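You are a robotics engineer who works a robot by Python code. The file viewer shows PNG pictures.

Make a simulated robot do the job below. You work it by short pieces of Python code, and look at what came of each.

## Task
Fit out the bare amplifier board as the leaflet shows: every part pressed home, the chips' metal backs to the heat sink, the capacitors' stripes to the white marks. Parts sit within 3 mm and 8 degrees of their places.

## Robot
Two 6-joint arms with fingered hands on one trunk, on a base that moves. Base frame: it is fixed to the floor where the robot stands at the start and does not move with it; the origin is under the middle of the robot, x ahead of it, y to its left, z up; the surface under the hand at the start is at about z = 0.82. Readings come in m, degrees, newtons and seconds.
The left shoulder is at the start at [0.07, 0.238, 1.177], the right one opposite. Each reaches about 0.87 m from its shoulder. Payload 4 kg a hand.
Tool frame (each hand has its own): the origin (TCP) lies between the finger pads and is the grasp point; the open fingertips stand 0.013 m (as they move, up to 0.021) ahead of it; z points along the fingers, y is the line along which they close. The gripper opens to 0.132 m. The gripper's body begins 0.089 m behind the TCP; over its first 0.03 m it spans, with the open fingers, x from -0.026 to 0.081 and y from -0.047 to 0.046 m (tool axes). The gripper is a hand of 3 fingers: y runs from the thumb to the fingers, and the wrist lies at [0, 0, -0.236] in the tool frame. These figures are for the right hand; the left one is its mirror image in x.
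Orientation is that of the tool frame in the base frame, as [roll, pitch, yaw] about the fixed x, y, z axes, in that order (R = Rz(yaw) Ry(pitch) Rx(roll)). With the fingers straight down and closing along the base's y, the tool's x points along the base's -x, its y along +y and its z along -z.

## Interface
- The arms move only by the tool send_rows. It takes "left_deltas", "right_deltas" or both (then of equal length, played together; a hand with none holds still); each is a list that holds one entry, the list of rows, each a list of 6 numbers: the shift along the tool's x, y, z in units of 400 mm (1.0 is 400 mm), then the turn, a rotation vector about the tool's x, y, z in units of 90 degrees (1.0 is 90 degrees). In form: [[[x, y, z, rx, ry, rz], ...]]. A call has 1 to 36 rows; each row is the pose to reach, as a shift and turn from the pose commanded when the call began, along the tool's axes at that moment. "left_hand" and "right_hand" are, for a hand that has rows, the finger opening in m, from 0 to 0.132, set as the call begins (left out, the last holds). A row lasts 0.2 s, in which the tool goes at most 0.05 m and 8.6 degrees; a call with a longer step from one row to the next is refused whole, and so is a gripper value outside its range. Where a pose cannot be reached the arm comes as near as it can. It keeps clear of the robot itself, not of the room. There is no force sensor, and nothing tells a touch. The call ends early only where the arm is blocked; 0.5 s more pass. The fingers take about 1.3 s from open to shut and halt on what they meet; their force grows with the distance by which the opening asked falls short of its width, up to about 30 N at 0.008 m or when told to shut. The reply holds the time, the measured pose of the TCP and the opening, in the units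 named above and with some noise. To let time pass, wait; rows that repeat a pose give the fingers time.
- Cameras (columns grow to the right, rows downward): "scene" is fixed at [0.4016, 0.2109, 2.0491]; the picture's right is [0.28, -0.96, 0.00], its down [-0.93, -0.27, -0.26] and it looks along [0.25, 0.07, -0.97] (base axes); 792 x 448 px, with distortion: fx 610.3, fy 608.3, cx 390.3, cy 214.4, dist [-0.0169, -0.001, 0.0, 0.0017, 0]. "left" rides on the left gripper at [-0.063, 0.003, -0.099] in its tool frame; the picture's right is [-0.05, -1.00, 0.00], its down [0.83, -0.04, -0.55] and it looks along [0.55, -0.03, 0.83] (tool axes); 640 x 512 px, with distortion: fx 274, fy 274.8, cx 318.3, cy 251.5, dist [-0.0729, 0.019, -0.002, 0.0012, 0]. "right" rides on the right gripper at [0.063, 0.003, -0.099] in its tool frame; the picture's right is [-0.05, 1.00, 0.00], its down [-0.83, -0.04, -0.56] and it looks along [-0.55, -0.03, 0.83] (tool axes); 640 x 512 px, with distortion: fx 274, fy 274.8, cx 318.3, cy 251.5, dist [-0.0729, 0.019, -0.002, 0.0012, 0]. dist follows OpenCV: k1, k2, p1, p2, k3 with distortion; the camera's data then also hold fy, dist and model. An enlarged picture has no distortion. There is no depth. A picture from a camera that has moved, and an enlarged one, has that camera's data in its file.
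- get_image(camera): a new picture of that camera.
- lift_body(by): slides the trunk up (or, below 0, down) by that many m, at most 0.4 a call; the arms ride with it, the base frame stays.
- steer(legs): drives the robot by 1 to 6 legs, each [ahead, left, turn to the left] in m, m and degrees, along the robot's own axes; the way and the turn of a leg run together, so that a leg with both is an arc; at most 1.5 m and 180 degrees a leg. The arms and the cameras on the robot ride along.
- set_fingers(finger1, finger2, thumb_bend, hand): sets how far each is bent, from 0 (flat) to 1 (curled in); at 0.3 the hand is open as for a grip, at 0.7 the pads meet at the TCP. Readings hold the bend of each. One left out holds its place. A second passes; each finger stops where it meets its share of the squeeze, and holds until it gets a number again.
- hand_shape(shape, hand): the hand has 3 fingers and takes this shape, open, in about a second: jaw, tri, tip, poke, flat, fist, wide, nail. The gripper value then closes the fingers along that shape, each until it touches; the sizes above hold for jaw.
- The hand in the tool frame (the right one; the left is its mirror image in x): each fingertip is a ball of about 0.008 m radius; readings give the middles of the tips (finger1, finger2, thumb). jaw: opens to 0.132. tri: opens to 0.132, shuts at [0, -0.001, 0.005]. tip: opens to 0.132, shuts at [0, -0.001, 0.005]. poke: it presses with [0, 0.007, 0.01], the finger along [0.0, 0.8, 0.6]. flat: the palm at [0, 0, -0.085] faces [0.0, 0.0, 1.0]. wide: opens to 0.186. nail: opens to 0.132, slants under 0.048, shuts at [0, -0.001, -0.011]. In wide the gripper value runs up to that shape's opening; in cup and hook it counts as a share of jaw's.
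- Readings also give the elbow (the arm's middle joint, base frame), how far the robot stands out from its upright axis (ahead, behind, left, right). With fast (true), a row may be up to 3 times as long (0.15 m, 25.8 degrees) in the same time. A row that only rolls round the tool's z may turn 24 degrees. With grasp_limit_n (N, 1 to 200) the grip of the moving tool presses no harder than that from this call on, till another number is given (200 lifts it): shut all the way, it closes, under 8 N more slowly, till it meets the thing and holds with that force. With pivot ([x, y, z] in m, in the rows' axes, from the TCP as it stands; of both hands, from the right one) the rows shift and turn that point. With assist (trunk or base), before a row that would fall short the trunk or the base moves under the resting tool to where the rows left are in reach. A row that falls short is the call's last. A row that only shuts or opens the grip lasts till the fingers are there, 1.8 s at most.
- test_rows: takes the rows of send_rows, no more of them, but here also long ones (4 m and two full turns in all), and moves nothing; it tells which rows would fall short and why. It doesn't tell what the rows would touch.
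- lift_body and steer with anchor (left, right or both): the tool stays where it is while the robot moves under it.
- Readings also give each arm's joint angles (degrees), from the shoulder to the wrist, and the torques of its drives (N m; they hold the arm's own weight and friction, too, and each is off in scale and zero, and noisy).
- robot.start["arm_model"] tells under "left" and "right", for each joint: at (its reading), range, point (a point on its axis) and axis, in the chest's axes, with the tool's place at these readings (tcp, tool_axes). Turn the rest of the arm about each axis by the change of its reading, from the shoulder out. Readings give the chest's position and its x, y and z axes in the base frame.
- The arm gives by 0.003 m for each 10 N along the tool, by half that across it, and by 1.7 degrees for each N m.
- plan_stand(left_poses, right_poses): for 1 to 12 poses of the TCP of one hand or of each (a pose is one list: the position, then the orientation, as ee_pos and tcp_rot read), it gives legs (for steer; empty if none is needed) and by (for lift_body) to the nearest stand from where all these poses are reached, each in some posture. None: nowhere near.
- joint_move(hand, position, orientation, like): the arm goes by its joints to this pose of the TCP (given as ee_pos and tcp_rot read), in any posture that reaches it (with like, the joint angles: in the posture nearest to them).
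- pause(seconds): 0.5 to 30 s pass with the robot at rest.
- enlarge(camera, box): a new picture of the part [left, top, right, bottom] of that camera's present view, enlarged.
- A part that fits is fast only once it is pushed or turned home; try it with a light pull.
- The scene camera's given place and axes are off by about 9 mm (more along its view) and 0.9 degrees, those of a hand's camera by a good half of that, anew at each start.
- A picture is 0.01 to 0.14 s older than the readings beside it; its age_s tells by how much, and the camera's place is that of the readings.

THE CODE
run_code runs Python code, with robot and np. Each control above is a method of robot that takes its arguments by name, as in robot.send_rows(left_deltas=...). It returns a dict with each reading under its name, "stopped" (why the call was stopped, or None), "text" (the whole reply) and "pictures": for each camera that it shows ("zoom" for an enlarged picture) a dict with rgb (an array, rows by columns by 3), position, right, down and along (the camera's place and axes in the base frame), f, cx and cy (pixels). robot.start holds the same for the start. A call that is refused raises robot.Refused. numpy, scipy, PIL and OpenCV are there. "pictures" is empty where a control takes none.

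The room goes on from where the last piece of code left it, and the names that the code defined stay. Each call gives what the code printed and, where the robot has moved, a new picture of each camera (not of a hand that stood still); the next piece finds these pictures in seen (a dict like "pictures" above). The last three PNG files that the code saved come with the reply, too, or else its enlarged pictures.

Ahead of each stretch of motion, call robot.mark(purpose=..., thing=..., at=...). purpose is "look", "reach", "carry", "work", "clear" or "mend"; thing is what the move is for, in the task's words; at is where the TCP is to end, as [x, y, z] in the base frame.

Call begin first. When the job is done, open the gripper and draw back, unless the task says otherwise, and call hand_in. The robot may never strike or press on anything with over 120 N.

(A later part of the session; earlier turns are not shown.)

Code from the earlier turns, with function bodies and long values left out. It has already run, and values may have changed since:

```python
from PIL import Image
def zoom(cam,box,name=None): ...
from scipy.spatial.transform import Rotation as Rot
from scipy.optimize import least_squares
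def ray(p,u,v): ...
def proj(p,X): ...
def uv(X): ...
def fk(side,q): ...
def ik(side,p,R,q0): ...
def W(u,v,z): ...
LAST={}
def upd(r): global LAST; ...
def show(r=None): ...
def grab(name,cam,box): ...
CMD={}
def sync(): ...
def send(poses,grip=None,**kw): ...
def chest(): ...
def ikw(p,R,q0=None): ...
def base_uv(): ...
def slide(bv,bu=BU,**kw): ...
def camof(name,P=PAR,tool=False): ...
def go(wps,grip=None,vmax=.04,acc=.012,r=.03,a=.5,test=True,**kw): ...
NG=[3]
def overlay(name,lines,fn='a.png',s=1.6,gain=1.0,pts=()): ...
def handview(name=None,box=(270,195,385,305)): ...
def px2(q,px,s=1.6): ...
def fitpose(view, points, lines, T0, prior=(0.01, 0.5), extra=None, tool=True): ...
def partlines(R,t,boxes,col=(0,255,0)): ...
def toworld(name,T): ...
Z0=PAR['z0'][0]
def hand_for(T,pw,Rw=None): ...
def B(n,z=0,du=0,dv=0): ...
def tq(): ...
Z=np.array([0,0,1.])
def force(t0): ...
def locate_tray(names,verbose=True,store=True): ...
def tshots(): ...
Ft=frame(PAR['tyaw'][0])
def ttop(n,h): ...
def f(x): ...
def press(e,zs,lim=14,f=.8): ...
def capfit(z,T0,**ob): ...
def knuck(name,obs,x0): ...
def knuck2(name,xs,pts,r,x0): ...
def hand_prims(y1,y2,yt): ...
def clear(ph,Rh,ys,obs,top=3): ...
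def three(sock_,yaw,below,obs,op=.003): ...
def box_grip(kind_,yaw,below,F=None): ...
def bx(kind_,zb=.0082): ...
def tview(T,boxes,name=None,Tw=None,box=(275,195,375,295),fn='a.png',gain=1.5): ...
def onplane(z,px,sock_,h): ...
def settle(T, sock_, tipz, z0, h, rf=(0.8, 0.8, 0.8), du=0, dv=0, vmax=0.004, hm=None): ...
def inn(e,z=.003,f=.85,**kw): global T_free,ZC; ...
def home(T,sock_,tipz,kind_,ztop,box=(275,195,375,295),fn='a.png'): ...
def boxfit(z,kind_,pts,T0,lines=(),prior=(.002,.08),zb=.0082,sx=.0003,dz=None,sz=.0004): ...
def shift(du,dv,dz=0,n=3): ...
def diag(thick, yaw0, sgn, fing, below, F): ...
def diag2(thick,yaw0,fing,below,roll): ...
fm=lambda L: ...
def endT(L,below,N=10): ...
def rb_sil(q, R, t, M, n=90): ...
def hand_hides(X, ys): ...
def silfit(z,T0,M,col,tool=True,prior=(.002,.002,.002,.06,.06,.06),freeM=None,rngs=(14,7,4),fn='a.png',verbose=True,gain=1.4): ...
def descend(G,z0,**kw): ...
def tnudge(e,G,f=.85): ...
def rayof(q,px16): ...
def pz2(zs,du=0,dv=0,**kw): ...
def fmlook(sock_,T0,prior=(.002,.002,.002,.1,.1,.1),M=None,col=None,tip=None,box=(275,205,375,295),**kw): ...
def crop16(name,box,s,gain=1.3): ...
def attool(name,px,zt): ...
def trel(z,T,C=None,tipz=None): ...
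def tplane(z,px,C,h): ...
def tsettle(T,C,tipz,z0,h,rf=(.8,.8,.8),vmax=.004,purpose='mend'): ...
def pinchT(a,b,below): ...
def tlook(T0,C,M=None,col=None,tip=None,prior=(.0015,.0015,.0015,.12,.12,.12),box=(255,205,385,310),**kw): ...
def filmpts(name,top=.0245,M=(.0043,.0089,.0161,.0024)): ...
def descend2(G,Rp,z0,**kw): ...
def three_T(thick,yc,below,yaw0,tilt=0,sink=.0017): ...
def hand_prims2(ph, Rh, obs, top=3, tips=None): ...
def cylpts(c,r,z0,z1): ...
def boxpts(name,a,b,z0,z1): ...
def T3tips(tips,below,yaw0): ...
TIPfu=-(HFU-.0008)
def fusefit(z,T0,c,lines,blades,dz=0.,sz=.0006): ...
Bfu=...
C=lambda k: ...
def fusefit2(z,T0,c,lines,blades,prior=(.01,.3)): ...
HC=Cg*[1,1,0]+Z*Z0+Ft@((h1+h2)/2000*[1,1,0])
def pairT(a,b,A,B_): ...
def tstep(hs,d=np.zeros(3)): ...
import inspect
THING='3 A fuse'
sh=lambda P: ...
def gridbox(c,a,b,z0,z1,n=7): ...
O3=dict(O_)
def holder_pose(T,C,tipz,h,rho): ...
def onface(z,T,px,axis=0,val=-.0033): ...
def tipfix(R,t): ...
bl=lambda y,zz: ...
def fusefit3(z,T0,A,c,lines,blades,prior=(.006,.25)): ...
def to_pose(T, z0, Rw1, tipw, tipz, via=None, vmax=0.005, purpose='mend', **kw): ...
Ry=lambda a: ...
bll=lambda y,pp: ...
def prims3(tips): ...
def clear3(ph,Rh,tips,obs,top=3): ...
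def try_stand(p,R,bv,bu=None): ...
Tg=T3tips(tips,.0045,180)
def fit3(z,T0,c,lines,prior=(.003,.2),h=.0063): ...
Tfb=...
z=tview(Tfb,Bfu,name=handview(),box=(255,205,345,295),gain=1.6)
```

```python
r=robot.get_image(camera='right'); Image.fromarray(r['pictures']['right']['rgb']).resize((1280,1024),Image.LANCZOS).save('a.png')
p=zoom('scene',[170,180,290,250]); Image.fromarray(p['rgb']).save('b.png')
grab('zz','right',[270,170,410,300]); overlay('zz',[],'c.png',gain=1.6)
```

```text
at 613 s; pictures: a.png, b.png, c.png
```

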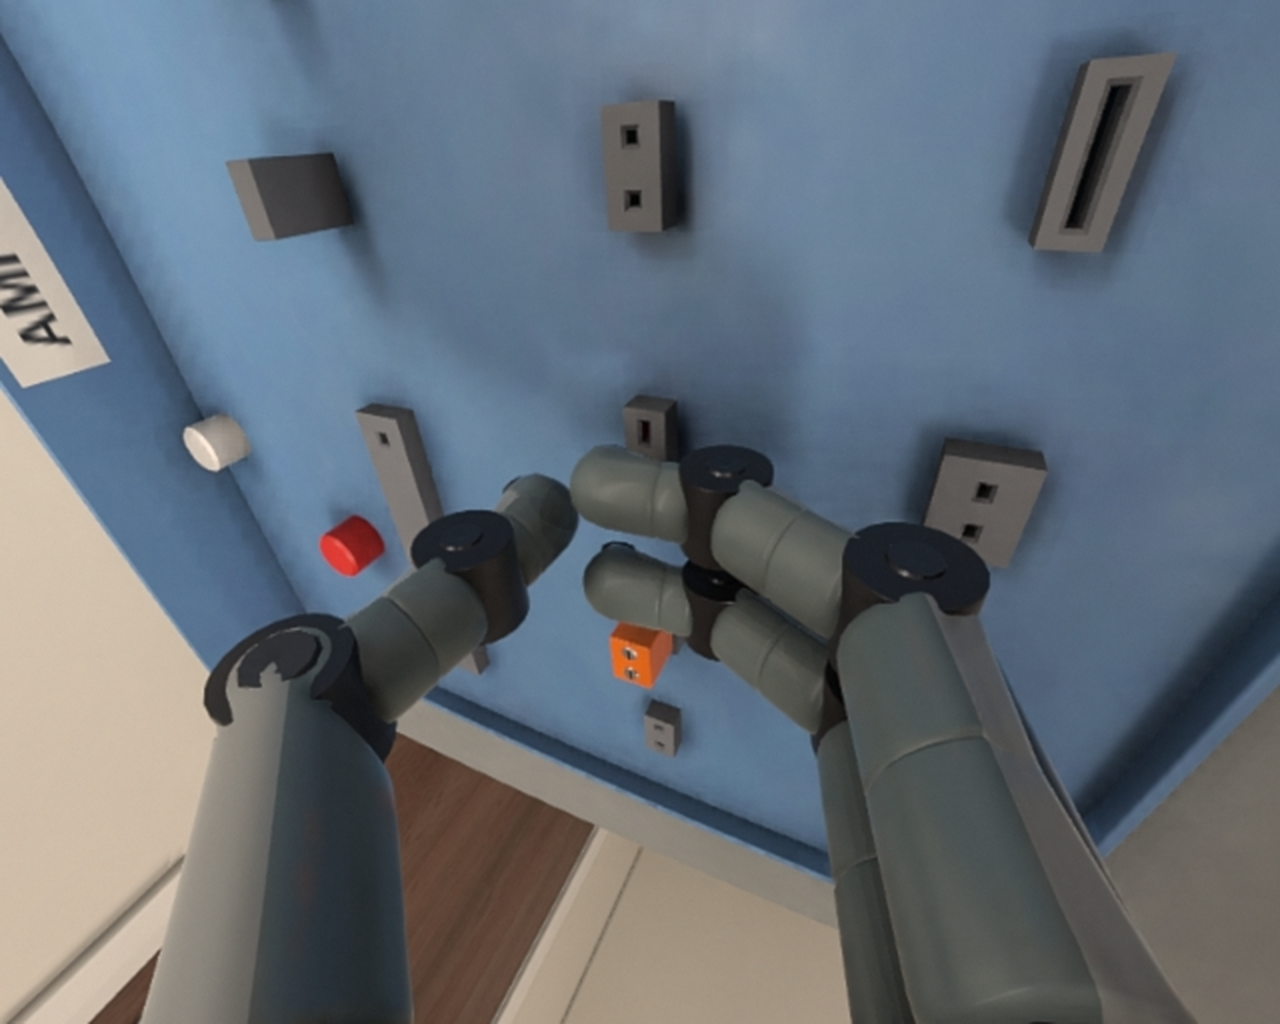

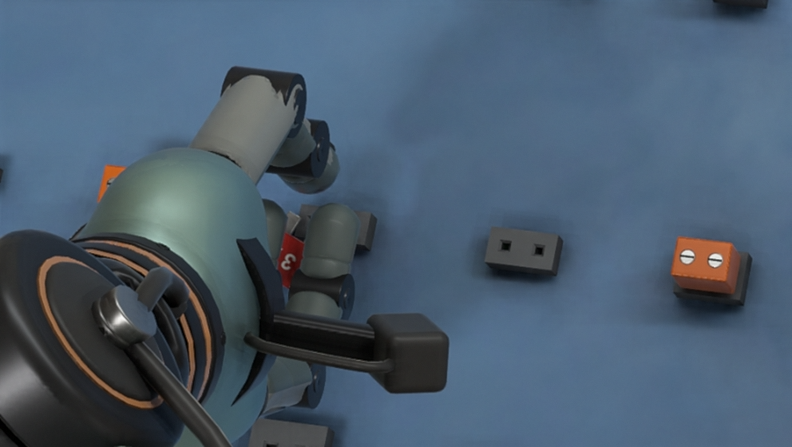

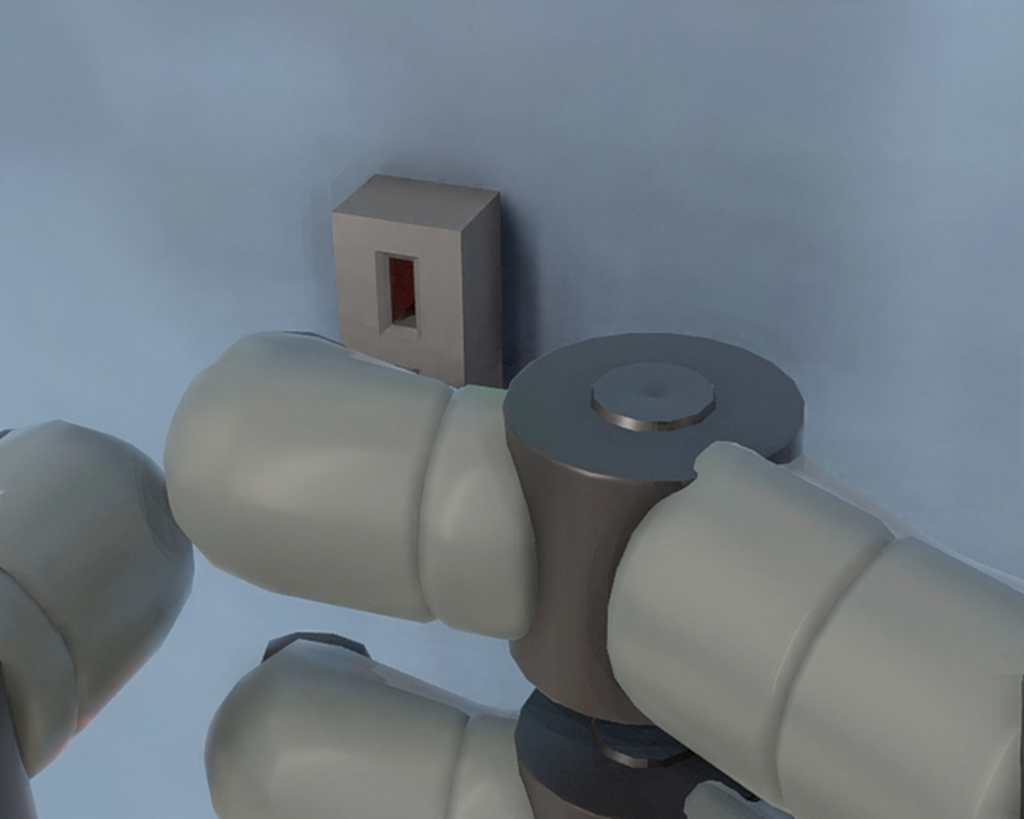

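```python
grab('sf','scene',[192,202,240,236]); overlay('sf',partlines(Ft,HC,[(-.0055,.0055,-.0115,.0115,0,.0077)],(255,255,0)),'a.png',gain=1.6)
print(robot.start['arm_model']['right'])
```

```text
{'at': [109.16, -22.07, 0.0, 4.75, 7.66, -112.35, -66.1], 'range': [[-66.0, 170.0], [-23.0, 147.0], [0.0, 0.0], [2.0, 144.0], [-164.0, 164.0], [-115.0, 115.0], [-172.0, 172.0]], 'point': [[0.0674, -0.1696, 0.0003], [0.0674, -0.2394, 0.0002], [0.1515, -0.2033, 0.0297], [0.3379, -0.1191, 0.1267], [0.4352, -0.0804, 0.1381], [0.6163, -0.0002, 0.2204], [0.6165, -0.0001, 0.1654]], 'axis': [[0.0, -1.0, -0.0015], [0.3302, 0.0014, -0.9439], [0.0, 0.0, 0.0], [0.3547, -0.9269, 0.1227], [0.8444, 0.3739, 0.3837], [0.405, -0.9143, -0.0004], [0.0032, 0.0019, -1.0]], 'slides': [False, False, False, False, False, False, False], 'tcp': [0.617, 0.0002, -0.0159], 'tool_axes': [[-1.0, 0.0001, -0.0032], [0.0001, 1.0, 0.0019], [0.0032, 0.0019, -1.0]]}
at 613 s; pictures: a.png
```

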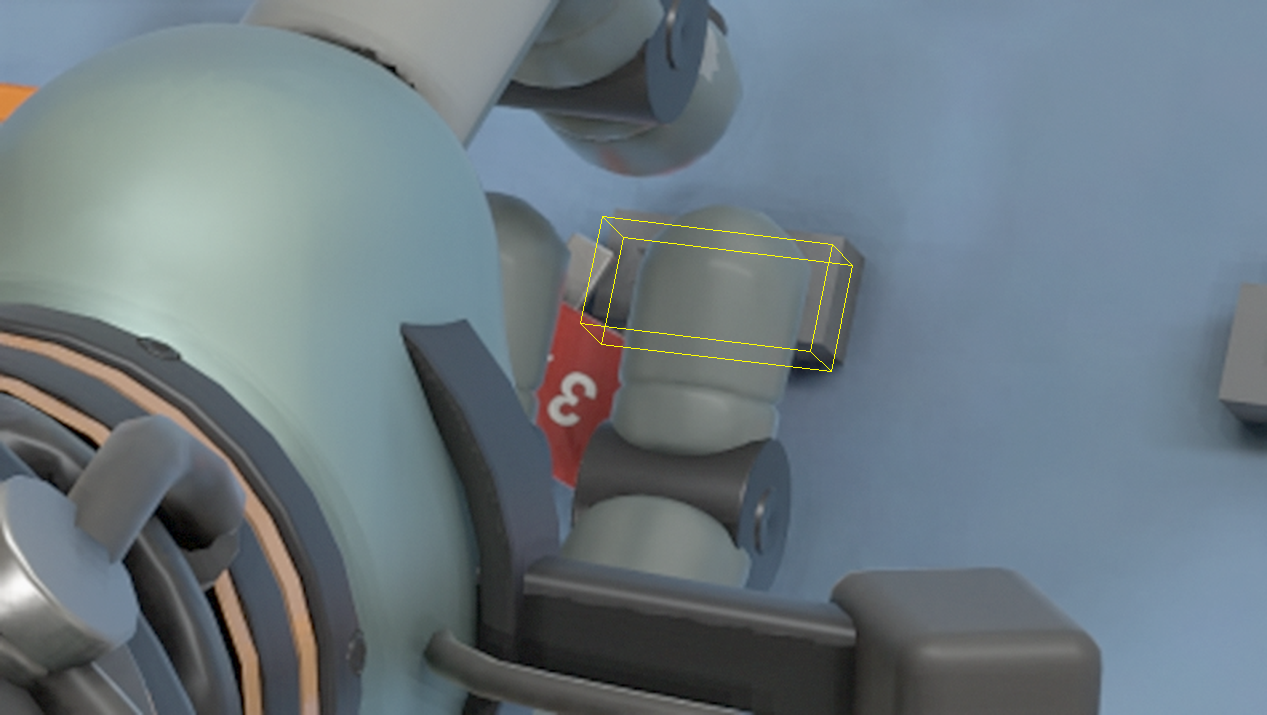

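```python
def splane(n,px,h):
    q=camof(n); o,d=ray(q,*px2(q,px)); P=o+d*(Z0+h-o[2])/d[2]; return (Ft.T@(P-HC)*1000).round(1)
for px,h in (((578,234),.0038),((614,254),.0038),((562,303),.0066),((622,336),.0066),((574,488),.0066),((553,476),.0066),((616,210),.0077),((843,236),.0077)): print(px,splane('sf',px,h))
Rz=lambda a:Rot.from_euler('z',a,degrees=True).as_matrix()
def lying(c,yaw):   # part frame of the lying fuse: top centre c (u,v rel. holder), blades toward tray azimuth yaw
    return Ft@Rz(yaw)@Ry(-90),HC+Ft@[c[0],c[1],.0033]
def endgrip(tilt,depth=.0047,off=.0053,yf=.014,yt=-.0148):
    a=np.array([0,yt,.0043]); b=np.array([-.012,yf,.0056]); e=(b-a)/np.linalg.norm(b-a); up=-Z-e*(-Z@e); up/=np.linalg.norm(up)
    M=np.stack([np.cross(-e,up),-e,up],1)@Ry(-(90-tilt))     # part y from finger to thumb
    return M,(a+b)/2-M@[off,0,-depth]
Rl,pl=lying((-.019,.022),-22); Te=endgrip(52); Rpk=Rl@Te[0].T; Gpk=pl-Rpk@Te[1]
print('tool z',uv(Rpk[:,2]).round(2),'x',uv(Rpk[:,0]).round(2),uv(Gpk))
Gpl,Rpl=holder_pose(Te,HC,TIPfu,.0035,-5); print('tool z',uv(Rpl[:,2]).round(2),[(Ft.T@(Gpl+Rpl@x-HC)*1000).round(1) for x in ([.012,.01,.005],[-.012,.014,.0056],[0,-.0148,.0043])])
b=base_uv()[0]
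for bu in (.198,.12,.05):
  for bv in (.53,.6,.68):
    d=W(bu-b[0],bv-b[1],0); out=[]
    for p_,R_ in ((Gpk,Rpk),(Gpl,Rpl)):
        q,e=ikw(p_-d,R_,[-15,10,0,100,0,-70,100]); out.append((q.round(0).astype(int).tolist(),round(float(e),4)))
    print(bu,bv,out)
```

```text
(578, 234) [ 4.4 14.8  3.8]
(614, 254) [ 2.8 10.9  3.8]
(562, 303) [-3.4 14.1  6.6]
(622, 336) [-6.   7.6  6.6]
(574, 488) [-21.7   9.2   6.6]
(553, 476) [-20.8  11.4   6.6]
(616, 210) [ 6.4 10.3  7.7]
(843, 236) [  6.5 -12.4   7.7]
tool z [ 0.71 -0.35 -0.62] x [0.69 0.12 0.72] [0.7111 0.5394 0.8407]
tool z [-0.55 -0.03 -0.84] [array([21.1, -2.7,  9.8]), array([  3.8, -15.6,  21. ]), array([ 3.8, 15.6, 21. ])]
0.198 0.53 [([-12, -18, 0, 88, -72, -60, 150], 0.0), ([28, 17, 0, 49, 28, -109, 94], 0.0)]
0.198 0.6 [([-20, -10, 0, 97, -63, -59, 148], 0.0), ([20, 24, 0, 56, 34, -110, 92], 0.0)]
0.198 0.68 [([-28, 2, 0, 103, -53, -60, 151], 0.0), ([14, 33, 0, 58, 42, -109, 88], 0.0)]
0.12 0.53 [([-1, -9, 0, 80, -62, -63, 149], 0.0), ([51, 18, 0, 11, 20, -92, 83], 16.9586)]
0.12 0.6 [([-9, -1, 0, 88, -54, -62, 147], 0.0), ([48, 23, 0, 11, 21, -94, 77], 9.2116)]
0.12 0.68 [([-17, 10, 0, 94, -44, -61, 149], 0.0), ([45, 30, 0, 11, 23, -94, 70], 6.2043)]
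0.05 0.53 [([9, -3, 0, 68, -56, -62, 149], 0.0), ([53, 20, 0, 11, 19, -87, 82], 54.8777)]
0.05 0.6 [([1, 5, 0, 77, -48, -61, 147], 0.0), ([51, 25, 0, 11, 20, -88, 77], 47.7354)]
0.05 0.68 [([-7, 15, 0, 84, -38, -59, 148], 0.0), ([48, 31, 0, 11, 21, -89, 70], 44.9724)]
at 613 s; pictures: none, as the robot has not moved
```

```python
r=robot.get_image(camera='left'); q=r['pictures']['left']; Image.fromarray(q['rgb']).resize((1280,1024),Image.LANCZOS).save('a.png')
def floorpt(q,px,h=0):
    d=((px[0]-q['cx'])/q['f'])*np.array(q['right'])+((px[1]-q['cy'])/q['f'])*np.array(q['down'])+np.array(q['along']); return uv(np.array(q['position'])+d*(h-q['position'][2])/d[2]).round(2)
print(uv(np.array(q['position'])),uv(np.array(LAST['left_elbow'])),uv(np.array(LAST['left_ee_pos'])))
for px in [(15,222),(60,245),(5,100),(75,215),(320,370),(395,180)]: print(px,floorpt(q,px))
```

```text
[0.2579 1.0164 1.4703] [-0.1019  0.9461  1.5473] [0.2083 0.9781 1.3742]
(15, 222) [-1.49  1.94  0.  ]
(60, 245) [-1.5  1.7  0. ]
(5, 100) [-0.77  2.08  0.  ]
(75, 215) [-1.21  1.67  0.  ]
(320, 370) [-1.5  -0.44  0.  ]
(395, 180) [ 0.13  0.36 -0.  ]
at 613 s; pictures: a.png
```

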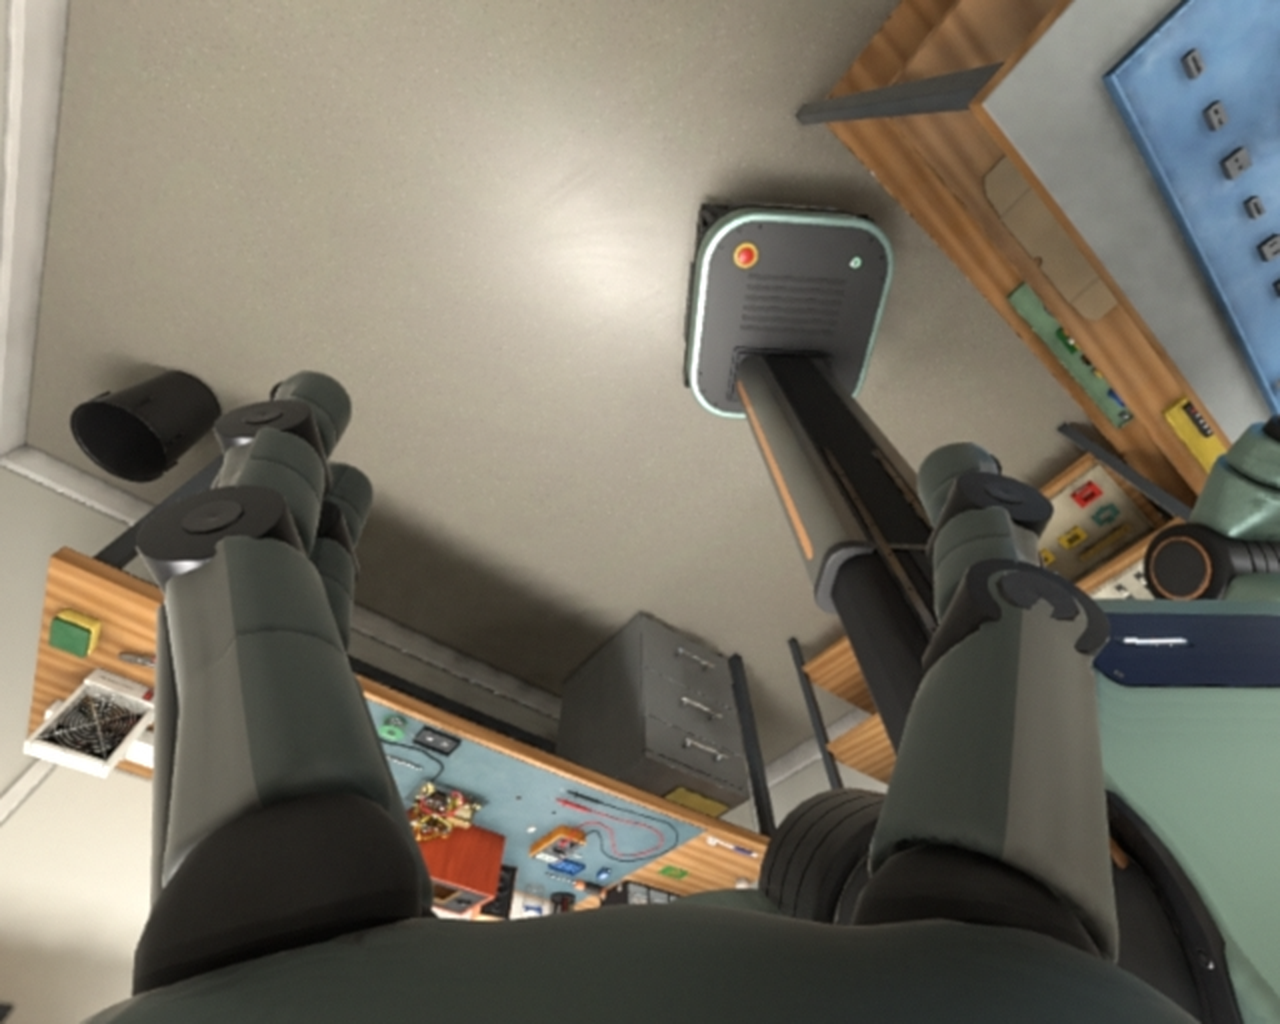

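```python
robot.mark(purpose='mend',thing=THING,at=list(W(.713,.67,.91)))
go([(CMD['p']*[1,1,0]+Z*.91,CMD['R'])],vmax=.03,acc=.01,a=0)
slide(.67)
grab('sf','scene',[196,204,236,232]); overlay('sf',[],'a.png',gain=1.6)
```

```text
t 614.0 tcp uvz [0.7138 0.5154 0.9105] rot [-154.1, 0.2, -80.0] w 0.0069 | base uv [0.1956 0.5288] phi 35.9 chest z 1.3942 | q [-15.6, 4.8, 0.0, 119.4, -11.4, -83.4, -141.1]
   err uvz mm [-0.2 -0.1  0.5] rot [0.06 0.08 0.2 ]
t 616.0 tcp uvz [0.718  0.6551 0.9121] rot [-154.1, 0.2, -80.0] w 0.0069 | base uv [0.2016 0.6713] phi 36.2 chest z 1.3936 | q [-15.6, 4.8, 0.0, 119.4, -11.4, -83.4, -141.1]
at 616 s; pictures: scene, right, left, a.png
```

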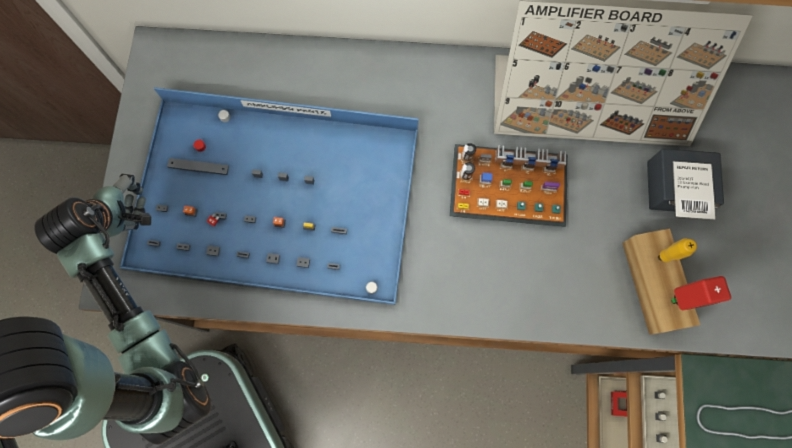

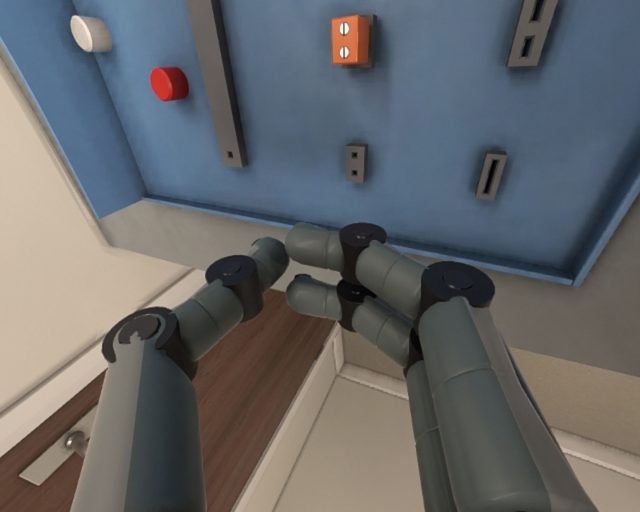

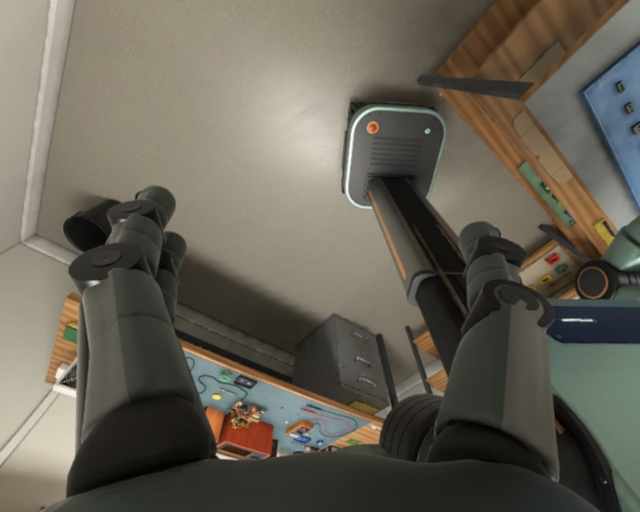

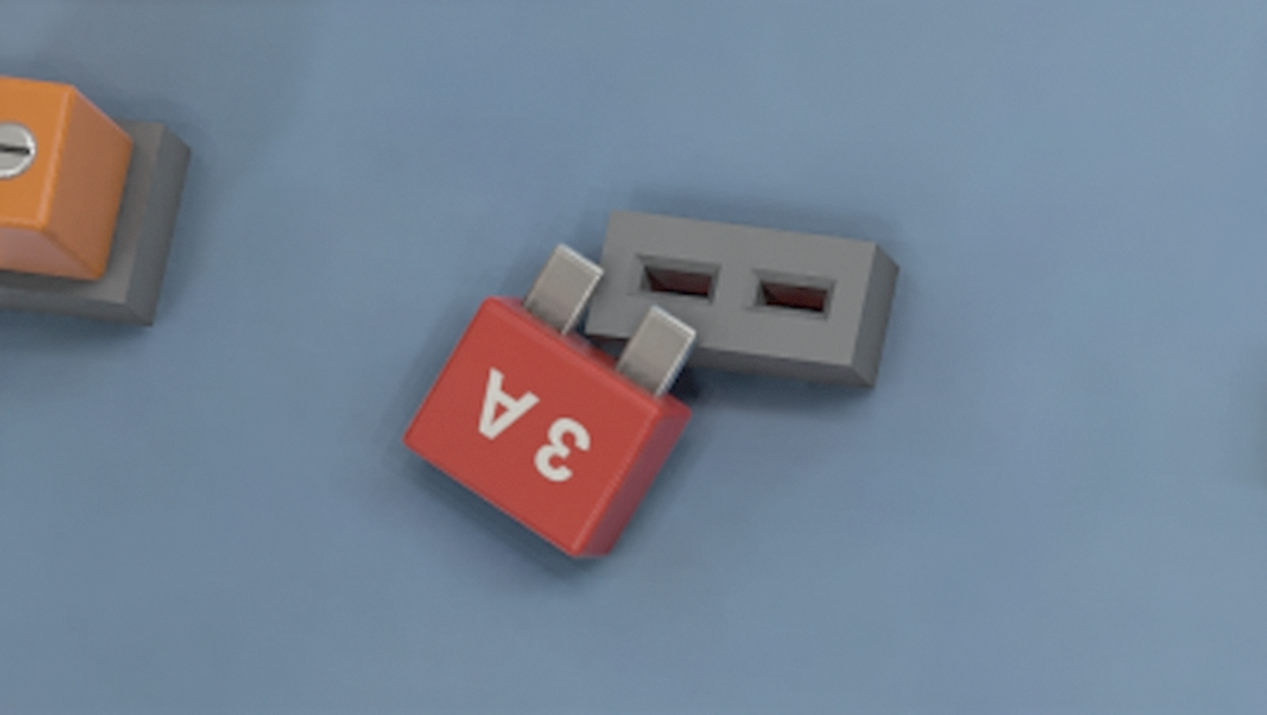

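```python
hc=[splane('sf',px,.0077) for px in ((612,210),(877,241),(851,364),(585,334))]; off=np.mean(hc,0)*[1,1,0]/1000; print(hc,off)
pts=[(C('t++'),(401,440)),(C('t+-'),(578,561)),(C('b++'),(488,292)),(C('b+-'),(664,407)),(C('b--'),(695,409)),(C('t--'),(609,554))]+[((.0005,y,TIPfu),px) for y,px in zip((.0075,.0025,-.0025,-.0075),[(561,243),(604,270),(655,305),(697,333)])]
q=camof('sf')
def lean(x):
    R=Ft@Rz(x[2])@Ry(-90-x[3]); p=HC+Ft@[x[0],x[1],0]; p=p-Z*((p+R@[-.0033,0,0])[2]-Z0+.0002); return R,p
def f(x):
    R,p=lean(x); return np.concatenate([proj(q,p+Ft@off+R@np.array(X))[0]-px2(q,px) for X,px in pts])
s=least_squares(f,[-.02,.018,-25,15],x_scale=[.001,.001,3,3]); print(s.x,s.fun.round(1))
Rl,pl=lean(s.x)
for X in ([0,0,0],[0,0,-.007],[-.0005,-.0075,-.0143],[-.0005,-.0075,TIPfu],[-.0005,-.0025,-.0143],[-.0005,-.0025,TIPfu],C('b--'),C('b-+')): print((Ft.T@(pl+Rl@np.array(X)-HC)*1000).round(1))
```

```text
[array([ 6.4, 10.5,  7.7]), array([  6.5, -12.6,   7.7]), array([ -4.5, -12.5,   7.7]), array([-4.7, 10.6,  7.7])] [ 0.0009 -0.001   0.    ]
[ -0.0197   0.0169 -26.3037  18.138 ] [-0.1  0.9 -1.4 -1.3 -1.3  2.7 -1.8  4.2  0.5  2.5  1.2  2.2 -0.3 -4.   1.9 -1.4 -0.8 -3.9  2.1 -1.9]
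[-19.7  16.9   2.9]
[-13.7  14.    5.1]
[-10.7   4.1   6.9]
[-4.3  0.9  9.2]
[-8.5  8.6  6.9]
[-2.1  5.4  9.2]
[-10.5   1.9   4.3]
[-2.2 18.7  4.3]
at 616 s; pictures: none, as the robot has not moved
```

```python
Te=endgrip(37,depth=.006,off=.0047); Rpk=Rl@Te[0].T; Gpk=pl-Rpk@Te[1]
print('tool z',uv(Rpk[:,2]).round(2),np.degrees(np.arccos(-Rpk[2,2])).round(1),uv(Gpk))
for tp in ([[.012,.014,.0056],[-.012,.014,.0056],[0,-.0148,.0043]],[[.012,.019,.0056],[-.012,.019,.0056],[0,-.02,.0043]]): print([(Ft.T@(Gpk+Rpk@x-HC)*1000).round(1) for x in tp])
def tbox(c,a,b,h): return np.array([c*[1,1,0]+Z*Z0+Ft@[x,y,zz] for x in np.linspace(-a,a,7) for y in np.linspace(-b,b,11) for zz in np.linspace(0,h,4)])
OT={'holder':tbox(HC,.0055,.0115,.0077),'t1':tbox(ttop('t1',0),.009,.012,.0235),'floor':np.array([HC+Ft@[x,y,0] for x in np.linspace(-.12,.03,60) for y in np.linspace(-.05,.12,60)])}
print(clear(Gpk,Rpk,(.019,.019,-.02),OT))
qh,e=ikw(Gpk+Z*.08,Rpk,[-28,2,0,103,-53,-60,151]); print(qh.round(0),e, ikw(Gpk,Rpk,qh)[0].round(0))
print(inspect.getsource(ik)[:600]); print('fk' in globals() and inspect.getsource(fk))
```

```text
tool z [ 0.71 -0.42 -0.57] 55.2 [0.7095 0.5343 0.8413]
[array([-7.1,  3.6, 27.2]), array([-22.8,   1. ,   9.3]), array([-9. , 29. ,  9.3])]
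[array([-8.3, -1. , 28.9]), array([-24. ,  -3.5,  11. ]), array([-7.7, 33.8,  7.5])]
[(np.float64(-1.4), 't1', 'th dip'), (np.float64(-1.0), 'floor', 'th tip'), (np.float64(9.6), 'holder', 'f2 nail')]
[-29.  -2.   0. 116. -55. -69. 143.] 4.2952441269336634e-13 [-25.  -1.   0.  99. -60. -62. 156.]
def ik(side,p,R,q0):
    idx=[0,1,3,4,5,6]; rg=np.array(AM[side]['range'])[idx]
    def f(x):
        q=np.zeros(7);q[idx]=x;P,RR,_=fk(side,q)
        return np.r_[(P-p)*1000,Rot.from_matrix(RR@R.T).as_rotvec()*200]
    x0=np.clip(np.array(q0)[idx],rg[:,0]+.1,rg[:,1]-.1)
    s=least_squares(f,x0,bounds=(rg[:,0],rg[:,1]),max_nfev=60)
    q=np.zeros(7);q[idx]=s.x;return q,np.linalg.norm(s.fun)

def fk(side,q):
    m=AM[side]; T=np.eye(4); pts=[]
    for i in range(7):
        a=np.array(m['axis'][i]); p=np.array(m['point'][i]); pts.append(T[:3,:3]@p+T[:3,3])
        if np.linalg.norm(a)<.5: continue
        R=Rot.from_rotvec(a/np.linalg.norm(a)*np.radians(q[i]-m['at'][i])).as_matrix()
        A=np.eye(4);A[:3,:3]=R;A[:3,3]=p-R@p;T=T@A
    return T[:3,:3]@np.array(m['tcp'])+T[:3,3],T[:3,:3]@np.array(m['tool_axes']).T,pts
at 616 s; pictures: none, as the robot has not moved
```

```python
print(Ft.T@(ttop('t1',0)-HC)*1000, splane('sf',(163,121),.0077),splane('sf',(128,303),.0077),splane('sf',(72,85),.0235),splane('sf',(44,228),.0235))
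c1=ttop('t1',0); OT['t1']=np.r_[tbox(c1,.0063,.009,.0235),tbox(c1,.0085,.0112,.0077)]
for tilt in (37,32):
  for yw in (0,-6):
    for dp in (.006,.0045):
      Te=endgrip(tilt,depth=dp,off=.0047+(.006-dp)*.32); Rp_=Rl@Te[0].T; G_=pl-Rp_@Te[1]; cen=pl+Rl@[.0047,0,-dp]; dR=Rz(yw); Rp_=dR@Rp_; G_=cen+dR@(G_-cen)
      print(tilt,yw,dp,[(float(a),b,c) for a,b,c in clear(G_,Rp_,(.018,.018,-.019),OT)])
```

```text
[ 0.3462 62.0573  0.    ] [ 9.5 50.2  7.7] [-6.7 49.8  7.7] [ 7.8 52.8 23.5] [-4.8 52.5 23.5]
37 0 0.006 [(-1.1, 'floor', 'th nail'), (1.2, 't1', 'th dip'), (9.3, 'holder', 'f2 nail')]
37 0 0.0045 [(-0.6, 'floor', 'th tip'), (2.2, 't1', 'th dip'), (10.7, 'holder', 'f2 nail')]
37 -6 0.006 [(-1.5, 't1', 'th dip'), (-0.5, 'floor', 'th tip'), (11.6, 'holder', 'f2 nail')]
37 -6 0.0045 [(-1.1, 'floor', 'th nail'), (-0.6, 't1', 'th dip'), (12.7, 'holder', 'th tip')]
32 0 0.006 [(-0.6, 'floor', 'th nail'), (1.3, 't1', 'th dip'), (9.3, 'holder', 'f2 nail')]
32 0 0.0045 [(-0.5, 'floor', 'th tip'), (2.2, 't1', 'th dip'), (10.7, 'holder', 'f2 nail')]
32 -6 0.006 [(-1.0, 't1', 'th dip'), (-0.6, 'floor', 'th nail'), (11.2, 'holder', 'f1 nail')]
32 -6 0.0045 [(-1.1, 'floor', 'th nail'), (-0.3, 't1', 'th dip'), (11.3, 'holder', 'f1 nail')]
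at 616 s; pictures: none, as the robot has not moved
```

```python
Te=endgrip(37,depth=.0055,off=.0049); Rpk=Rl@Te[0].T; Gpk=pl-Rpk@Te[1]; cen=pl+Rl@[.0049,0,-.0055]; Rpk=Rz(5)@Rpk; Gpk=cen+Rz(5)@(Gpk-cen)
print([(float(a),b,c) for a,b,c in clear(Gpk,Rpk,(.018,.018,-.019),OT)])
H=Gpk+Z*.08; qh,e=ikw(H,Rpk,qh); print(qh.round(0),e,ikw(Gpk,Rpk,qh)[0].round(0)); q0=np.array(LAST['right_joint angles']); c,Rc=chest()
P_=[]
for s_ in np.linspace(0,1,21):
    p_,R_,_=fk('right',q0+(qh-q0)*s_); p_=c+Rc@p_; R_=Rc@R_; P_.append(np.r_[uv(p_),(p_+R_@[.085,0,-.09])[2]])
P_=np.array(P_); print(P_.min(0).round(3),P_.max(0).round(3))
assert P_[:,2].min()>.885 and P_[:,3].min()>.88
robot.mark(purpose='mend',thing=THING,at=list(Gpk))
upd(robot.joint_move(hand='right',position=[float(x) for x in H],orientation=[float(x) for x in Rot.from_matrix(Rpk).as_euler('xyz',degrees=True)],like=[float(x) for x in qh])); show(); sync()
go([(Gpk+Z*.05,Rpk),(Gpk+Z*.026,Rpk)],grip=.0205,vmax=.015,acc=.004,a=0,r=.005,grasp_limit_n=20); tq()
t,R=locate_tray(tshots()); z=tview((R.T@Rl,R.T@(pl-t)),Bfu,box=(250,150,410,290),gain=1.6); print(z)
```

```text
[(-0.6, 'floor', 'th tip'), (4.3, 't1', 'th dip'), (7.8, 'holder', 'f2 nail')]
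[-32.  -0.   0. 118. -53. -65. 142.] 4.9581164794431e-13 [-28.  -0.   0. 101. -59. -57. 154.]
[0.709 0.535 0.905 0.925] [0.718 0.654 0.921 1.036]
t 623.0 tcp uvz [0.7083 0.5347 0.9225] rot [149.4, -48.5, 23.8] w 0.0069 | base uv [0.2017 0.6711] phi 36.2 chest z 1.3934 | q [-31.9, -0.4, 0.0, 118.4, -53.2, -64.9, 141.6]
t 624.8 tcp uvz [0.7081 0.5359 0.8668] rot [149.3, -48.5, 24.1] w 0.0217 | base uv [0.2017 0.6711] phi 36.2 chest z 1.3934 | q [-29.4, -0.5, 0.0, 106.6, -57.4, -59.6, 150.2]
   err uvz mm [-0.7  1.3 -0.6] rot [-0.06 -0.08  0.  ]
   torques [-0.13, -0.69, -0.3, 5.78, -0.76, 0.05, 0.07] tips [[0.0125, 0.0178, 0.0052], [-0.0113, 0.0172, 0.0048], [0.0004, -0.02, 0.0044]]
   tray: n 14 rms mm 0.24 d [-0.3  0.  -0.4] [ 0.06  0.   -0.1 ] sd [0.44 0.82 0.69] tcp [707.8 536.  866.4]
r279_z
at 625 s; pictures: scene, right, a.png
```

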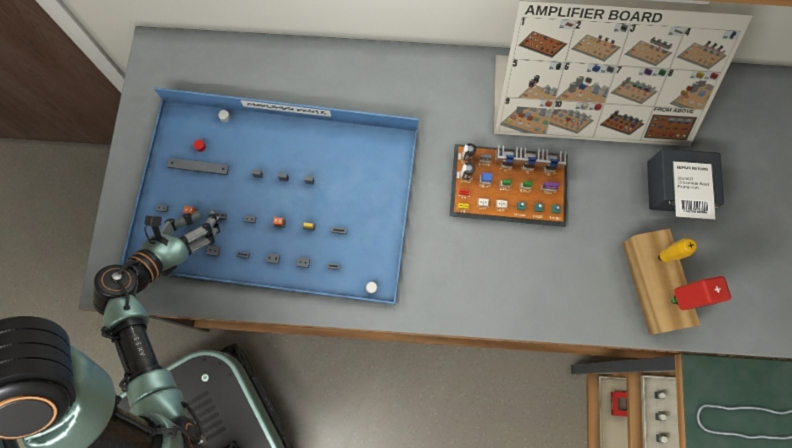

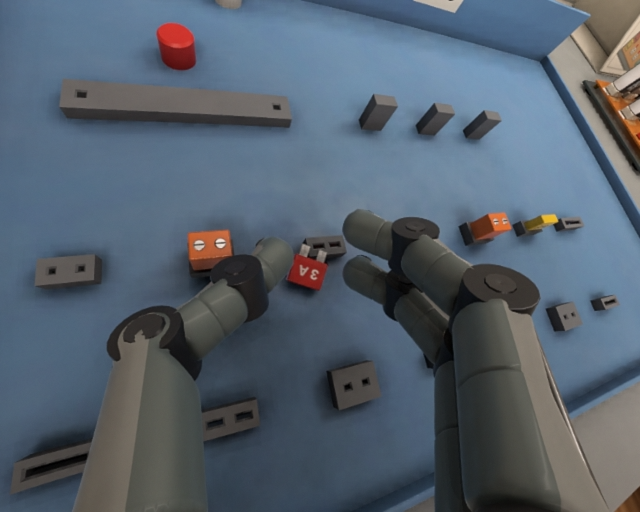

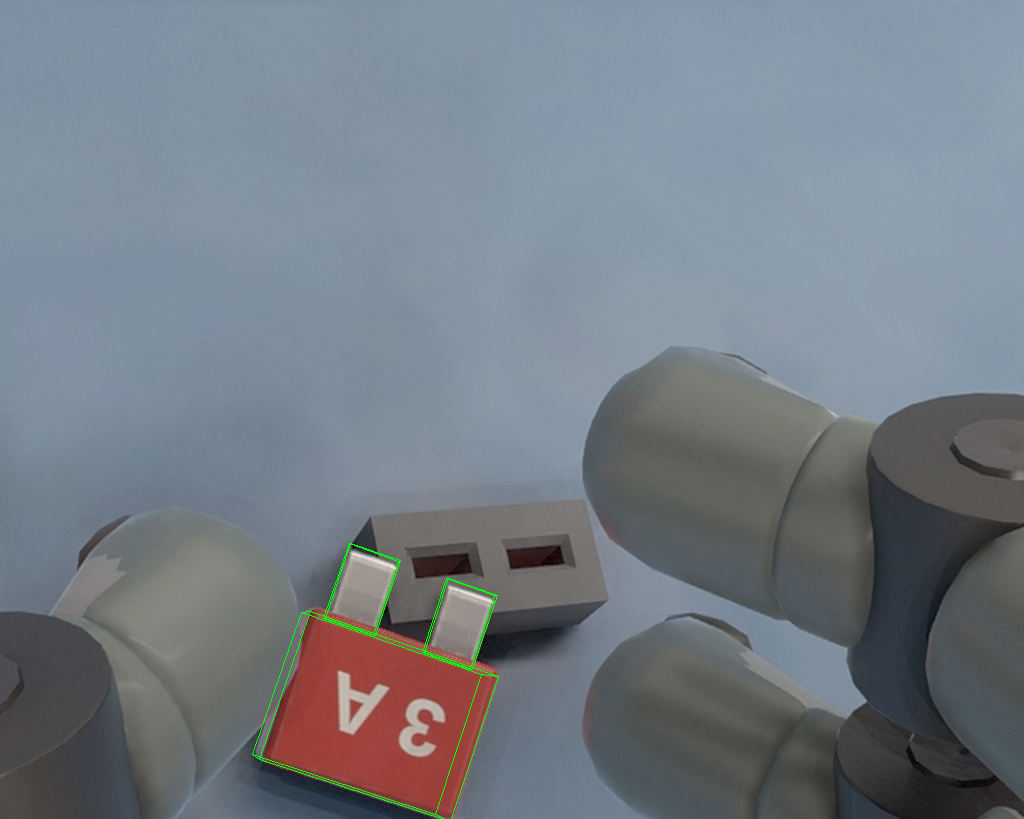

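```python
def tshots2(boxes=((20,170,240,346),(40,40,310,256),(340,60,560,236),(440,170,630,322),(290,300,450,428))):
    NG[0]+=1; g='r%d'%NG[0]; names=[handview(g+'_a',(245,190,385,302))]
    for i,b in enumerate(boxes): grab(g+'_t%d'%i,'right',list(b)); names.append(g+'_t%d'%i)
    return names
t,R=locate_tray(tshots2()); d=Gpk+Z*.0028-t; p=CMD['p']; Rn=Rpk@R.T@CMD['R']; robot.mark(purpose='reach',thing=THING,at=list(Gpk))
go([(p+d*[1,1,.35],Rn),(p+d,Rn)],vmax=.007,acc=.003,a=0,r=.004,test=False); tq()
t,R=locate_tray(tshots2()); z=tview((R.T@Rl,R.T@(pl-t)),Bfu,box=(270,205,380,293),gain=1.6); print(z)
print('off',(Ft.T@(t-Gpk)*1000).round(1),[(Ft.T@(t+R@np.array(x)-HC)*1000).round(1) for x in LAST['right_fingertips']],[(Rl.T@(t+R@np.array(x)-pl)*1000).round(1) for x in LAST['right_fingertips']])
```

```text
tray: n 81 rms mm 0.18 d [-0.5  0.1 -0.1] [ 0.12  0.07 -0.04] sd [0.13 0.14 0.18] tcp [707.7 536.  866.7]
t 626.3 tcp uvz [0.7113 0.532  0.8443] rot [149.3, -48.5, 24.5] w 0.0217 | base uv [0.2017 0.6711] phi 36.2 chest z 1.3934 | q [-28.2, 0.5, 0.0, 101.7, -58.4, -57.4, 153.7]
   err uvz mm [ 1.4 -1.1 -0.6] rot [-0.   -0.08  0.37]
   torques [-0.78, -0.53, -0.37, 5.45, -0.8, 0.02, 0.1] tips [[0.0125, 0.0178, 0.0052], [-0.0113, 0.0172, 0.0048], [0.0004, -0.02, 0.0044]]
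   tray: n 99 rms mm 0.2 d [-0.7  1.3  0.1] [0.05 0.08 0.02] sd [0.09 0.09 0.13] tcp [710.6 533.3 844.4]
r281_z
off [ 1.8 -1.3  3. ] [array([-5.2,  0.1, 32.2]), array([-20.7,  -3.2,  14.4]), array([-7.8, 33.5, 10.8])] [array([ 21.4,  -8.7, -28.5]), array([  8.4, -18.5, -11.1]), array([ 6.4, 20.1, -5.6])]
at 626 s; pictures: scene, right, a.png
```

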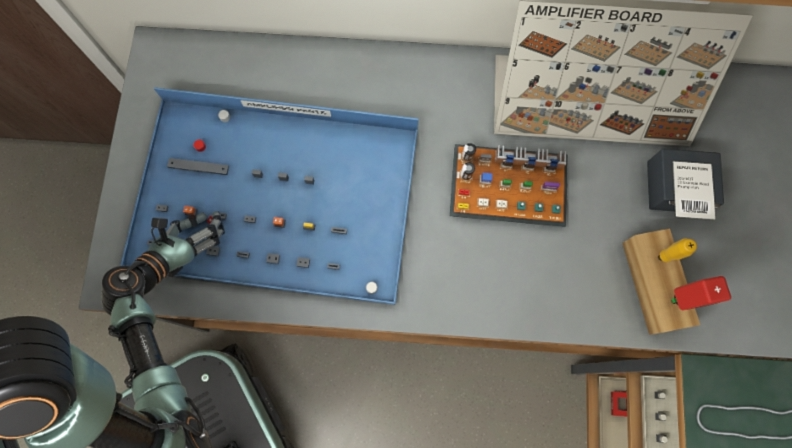

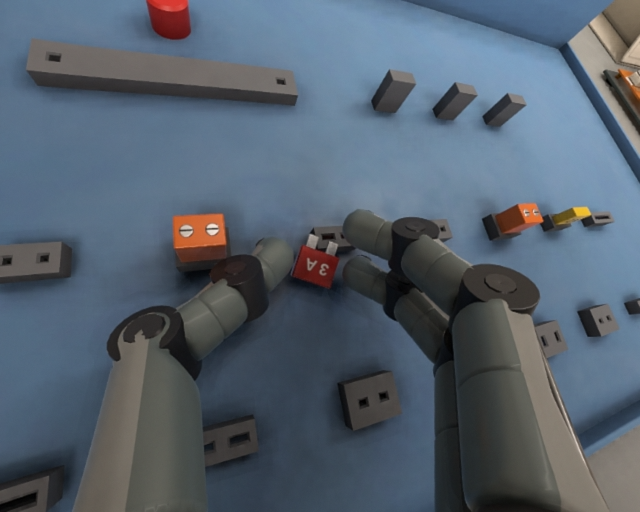

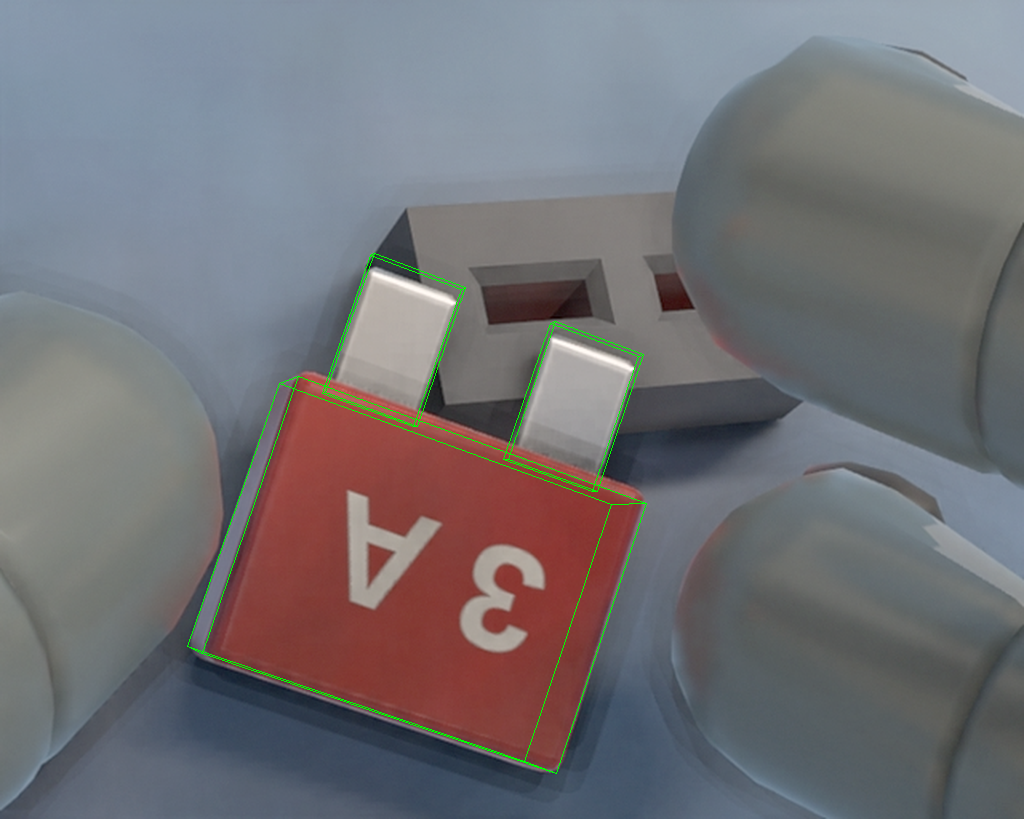

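```python
T_free=list(LAST['right_joint torques']); p=CMD['p'].copy(); d=Ft@np.array([-1.3,1.3,-2.3])/1000
send([(p+d*k/3,CMD['R']) for k in (1,2,3)]); force(T_free)
p=CMD['p'].copy(); send([(p-Z*h/1000,CMD['R']) for h in (.2,.5,.8,1.1,1.3,1.3,1.3)],grip=.006,grasp_limit_n=7); force(T_free); tq()
t,R=locate_tray(tshots2()); z=tview((R.T@Rl,R.T@(pl-t)),Bfu,box=(270,205,380,293),gain=1.6); print(z)
print('off',(Ft.T@(t-Gpk)*1000).round(1),[(Ft.T@(t+R@np.array(x)-HC)*1000).round(1) for x in LAST['right_fingertips']],[(Rl.T@(t+R@np.array(x)-pl)*1000).round(1) for x in LAST['right_fingertips']])
```

```text
t 627.3 tcp uvz [0.709  0.5352 0.8436] rot [149.2, -48.6, 24.6] w 0.0214 | base uv [0.2017 0.6711] phi 36.2 chest z 1.3935 | q [-28.2, 0.0, 0.0, 101.3, -59.3, -57.1, 154.2]
   err uvz mm [0.3 0.7 1. ] rot [-0.04 -0.19  0.39]
   hand pushes with uvz N [-1.6 -0.3 -3.3]
t 629.5 tcp uvz [0.7086 0.5355 0.8408] rot [149.2, -48.4, 24.6] w 0.0114 | base uv [0.2017 0.6711] phi 36.2 chest z 1.3937 | q [-28.1, -0.2, 0.0, 101.0, -59.5, -56.9, 154.4]
   err uvz mm [-0.1  1.  -0.5] rot [-0.09  0.    0.39]
   hand pushes with uvz N [ 0.7 -1.3 -3.6]
   torques [-1.28, -0.67, -0.39, 4.08, -0.24, -0.34, 0.04] tips [[0.0124, 0.0093, 0.003], [-0.012, 0.0151, 0.0052], [0.0, -0.0131, 0.0037]]
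   tray: n 107 rms mm 0.17 d [-1.1  0.1  0.4] [ 0.14 -0.13  0.02] sd [0.08 0.09 0.12] tcp [707.5 535.7 841.2]
r282_z
off [-1.4  1.  -0.2] [array([-8.9, 11. , 27.3]), array([-23.8,   0.8,   9.7]), array([-12.9,  29.5,  10.1])] [array([ 19.3,  -0.5, -19.3]), array([  5.4, -16.2,  -5.4]), array([ 6.6, 14.3, -2.7])]
at 630 s; pictures: scene, right, a.png
```

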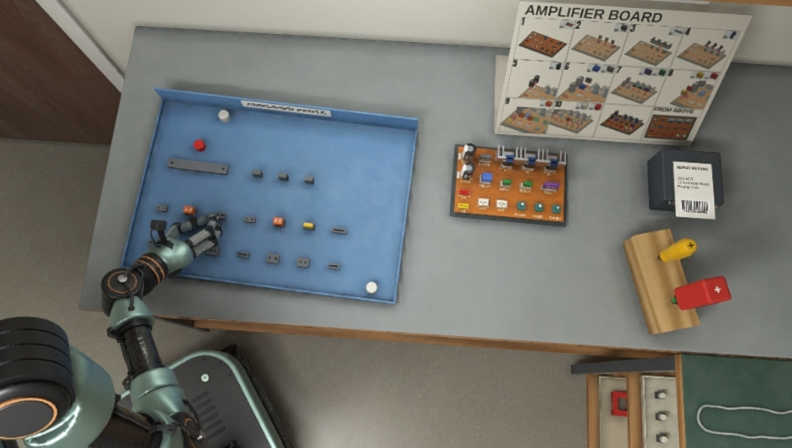

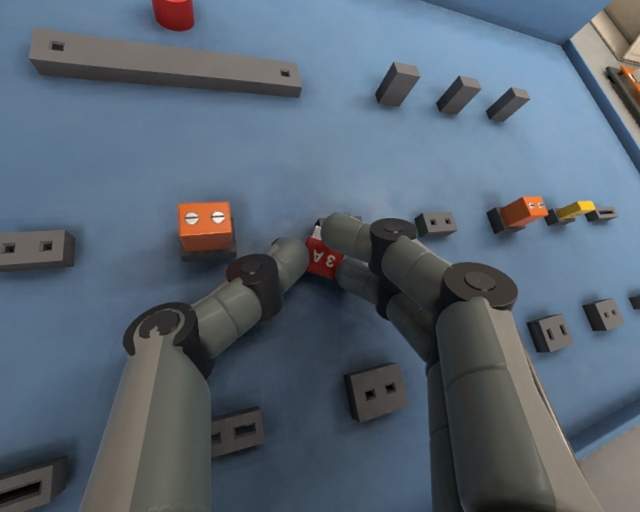

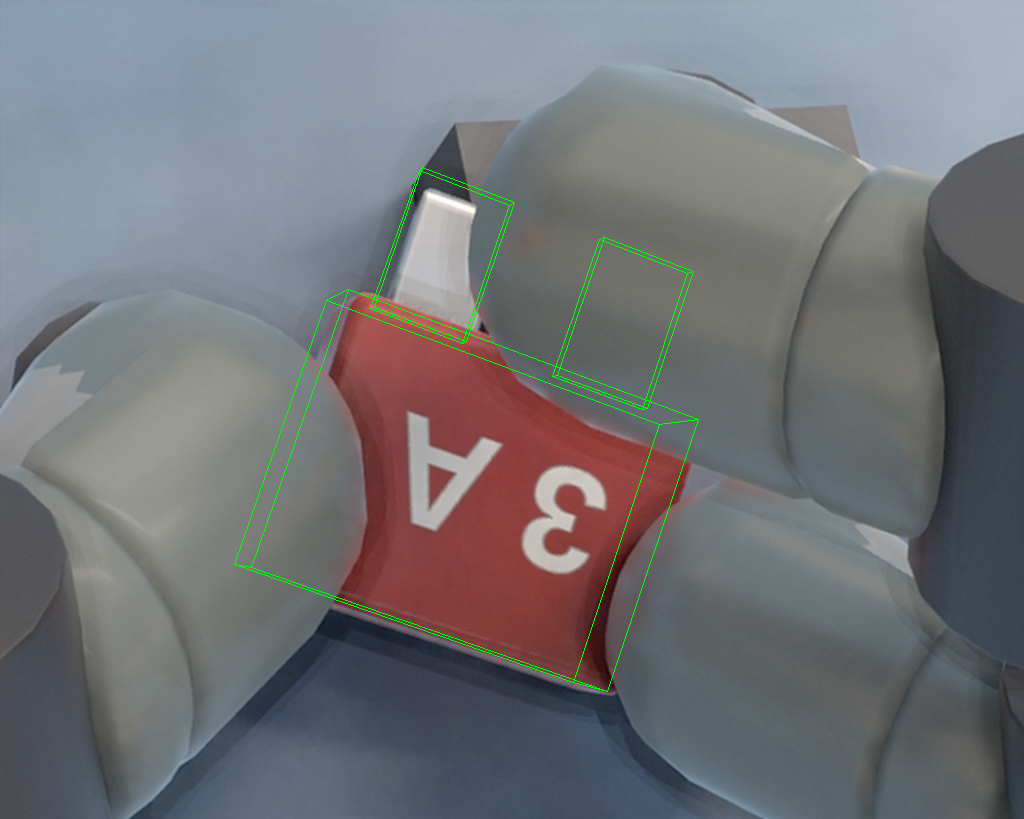

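```python
Tl=(R.T@Rl,R.T@(pl-t)); p=CMD['p'].copy(); robot.mark(purpose='mend',thing=THING,at=list(p+Z*.011))
send([(p+Z*h/1000,CMD['R']) for h in (1,2.2,4,6.5,9,11)]); tq()
t,R=locate_tray(tshots2()); z=tview(Tl,Bfu,box=(285,215,370,283),gain=1.6); print(z)
```

```text
t 631.4 tcp uvz [0.7089 0.5347 0.8512] rot [149.1, -48.4, 24.6] w 0.006 | base uv [0.2017 0.6711] phi 36.2 chest z 1.3946 | q [-28.9, -0.2, 0.0, 103.5, -58.4, -57.9, 152.5]
   err uvz mm [ 0.2  0.2 -1.1] rot [-0.15 -0.01  0.32]
   torques [-0.02, -0.62, -0.32, 5.5, -0.76, -0.03, 0.06] tips [[0.0124, 0.01, 0.0053], [-0.0119, 0.0114, 0.005], [-0.0002, -0.012, 0.0043]]
   tray: n 102 rms mm 0.17 d [-1.5  0.5  0.1] [ 0.19 -0.    0.07] sd [0.09 0.09 0.13] tcp [707.4 535.1 851.3]
r283_z
at 631 s; pictures: scene, right, a.png
```

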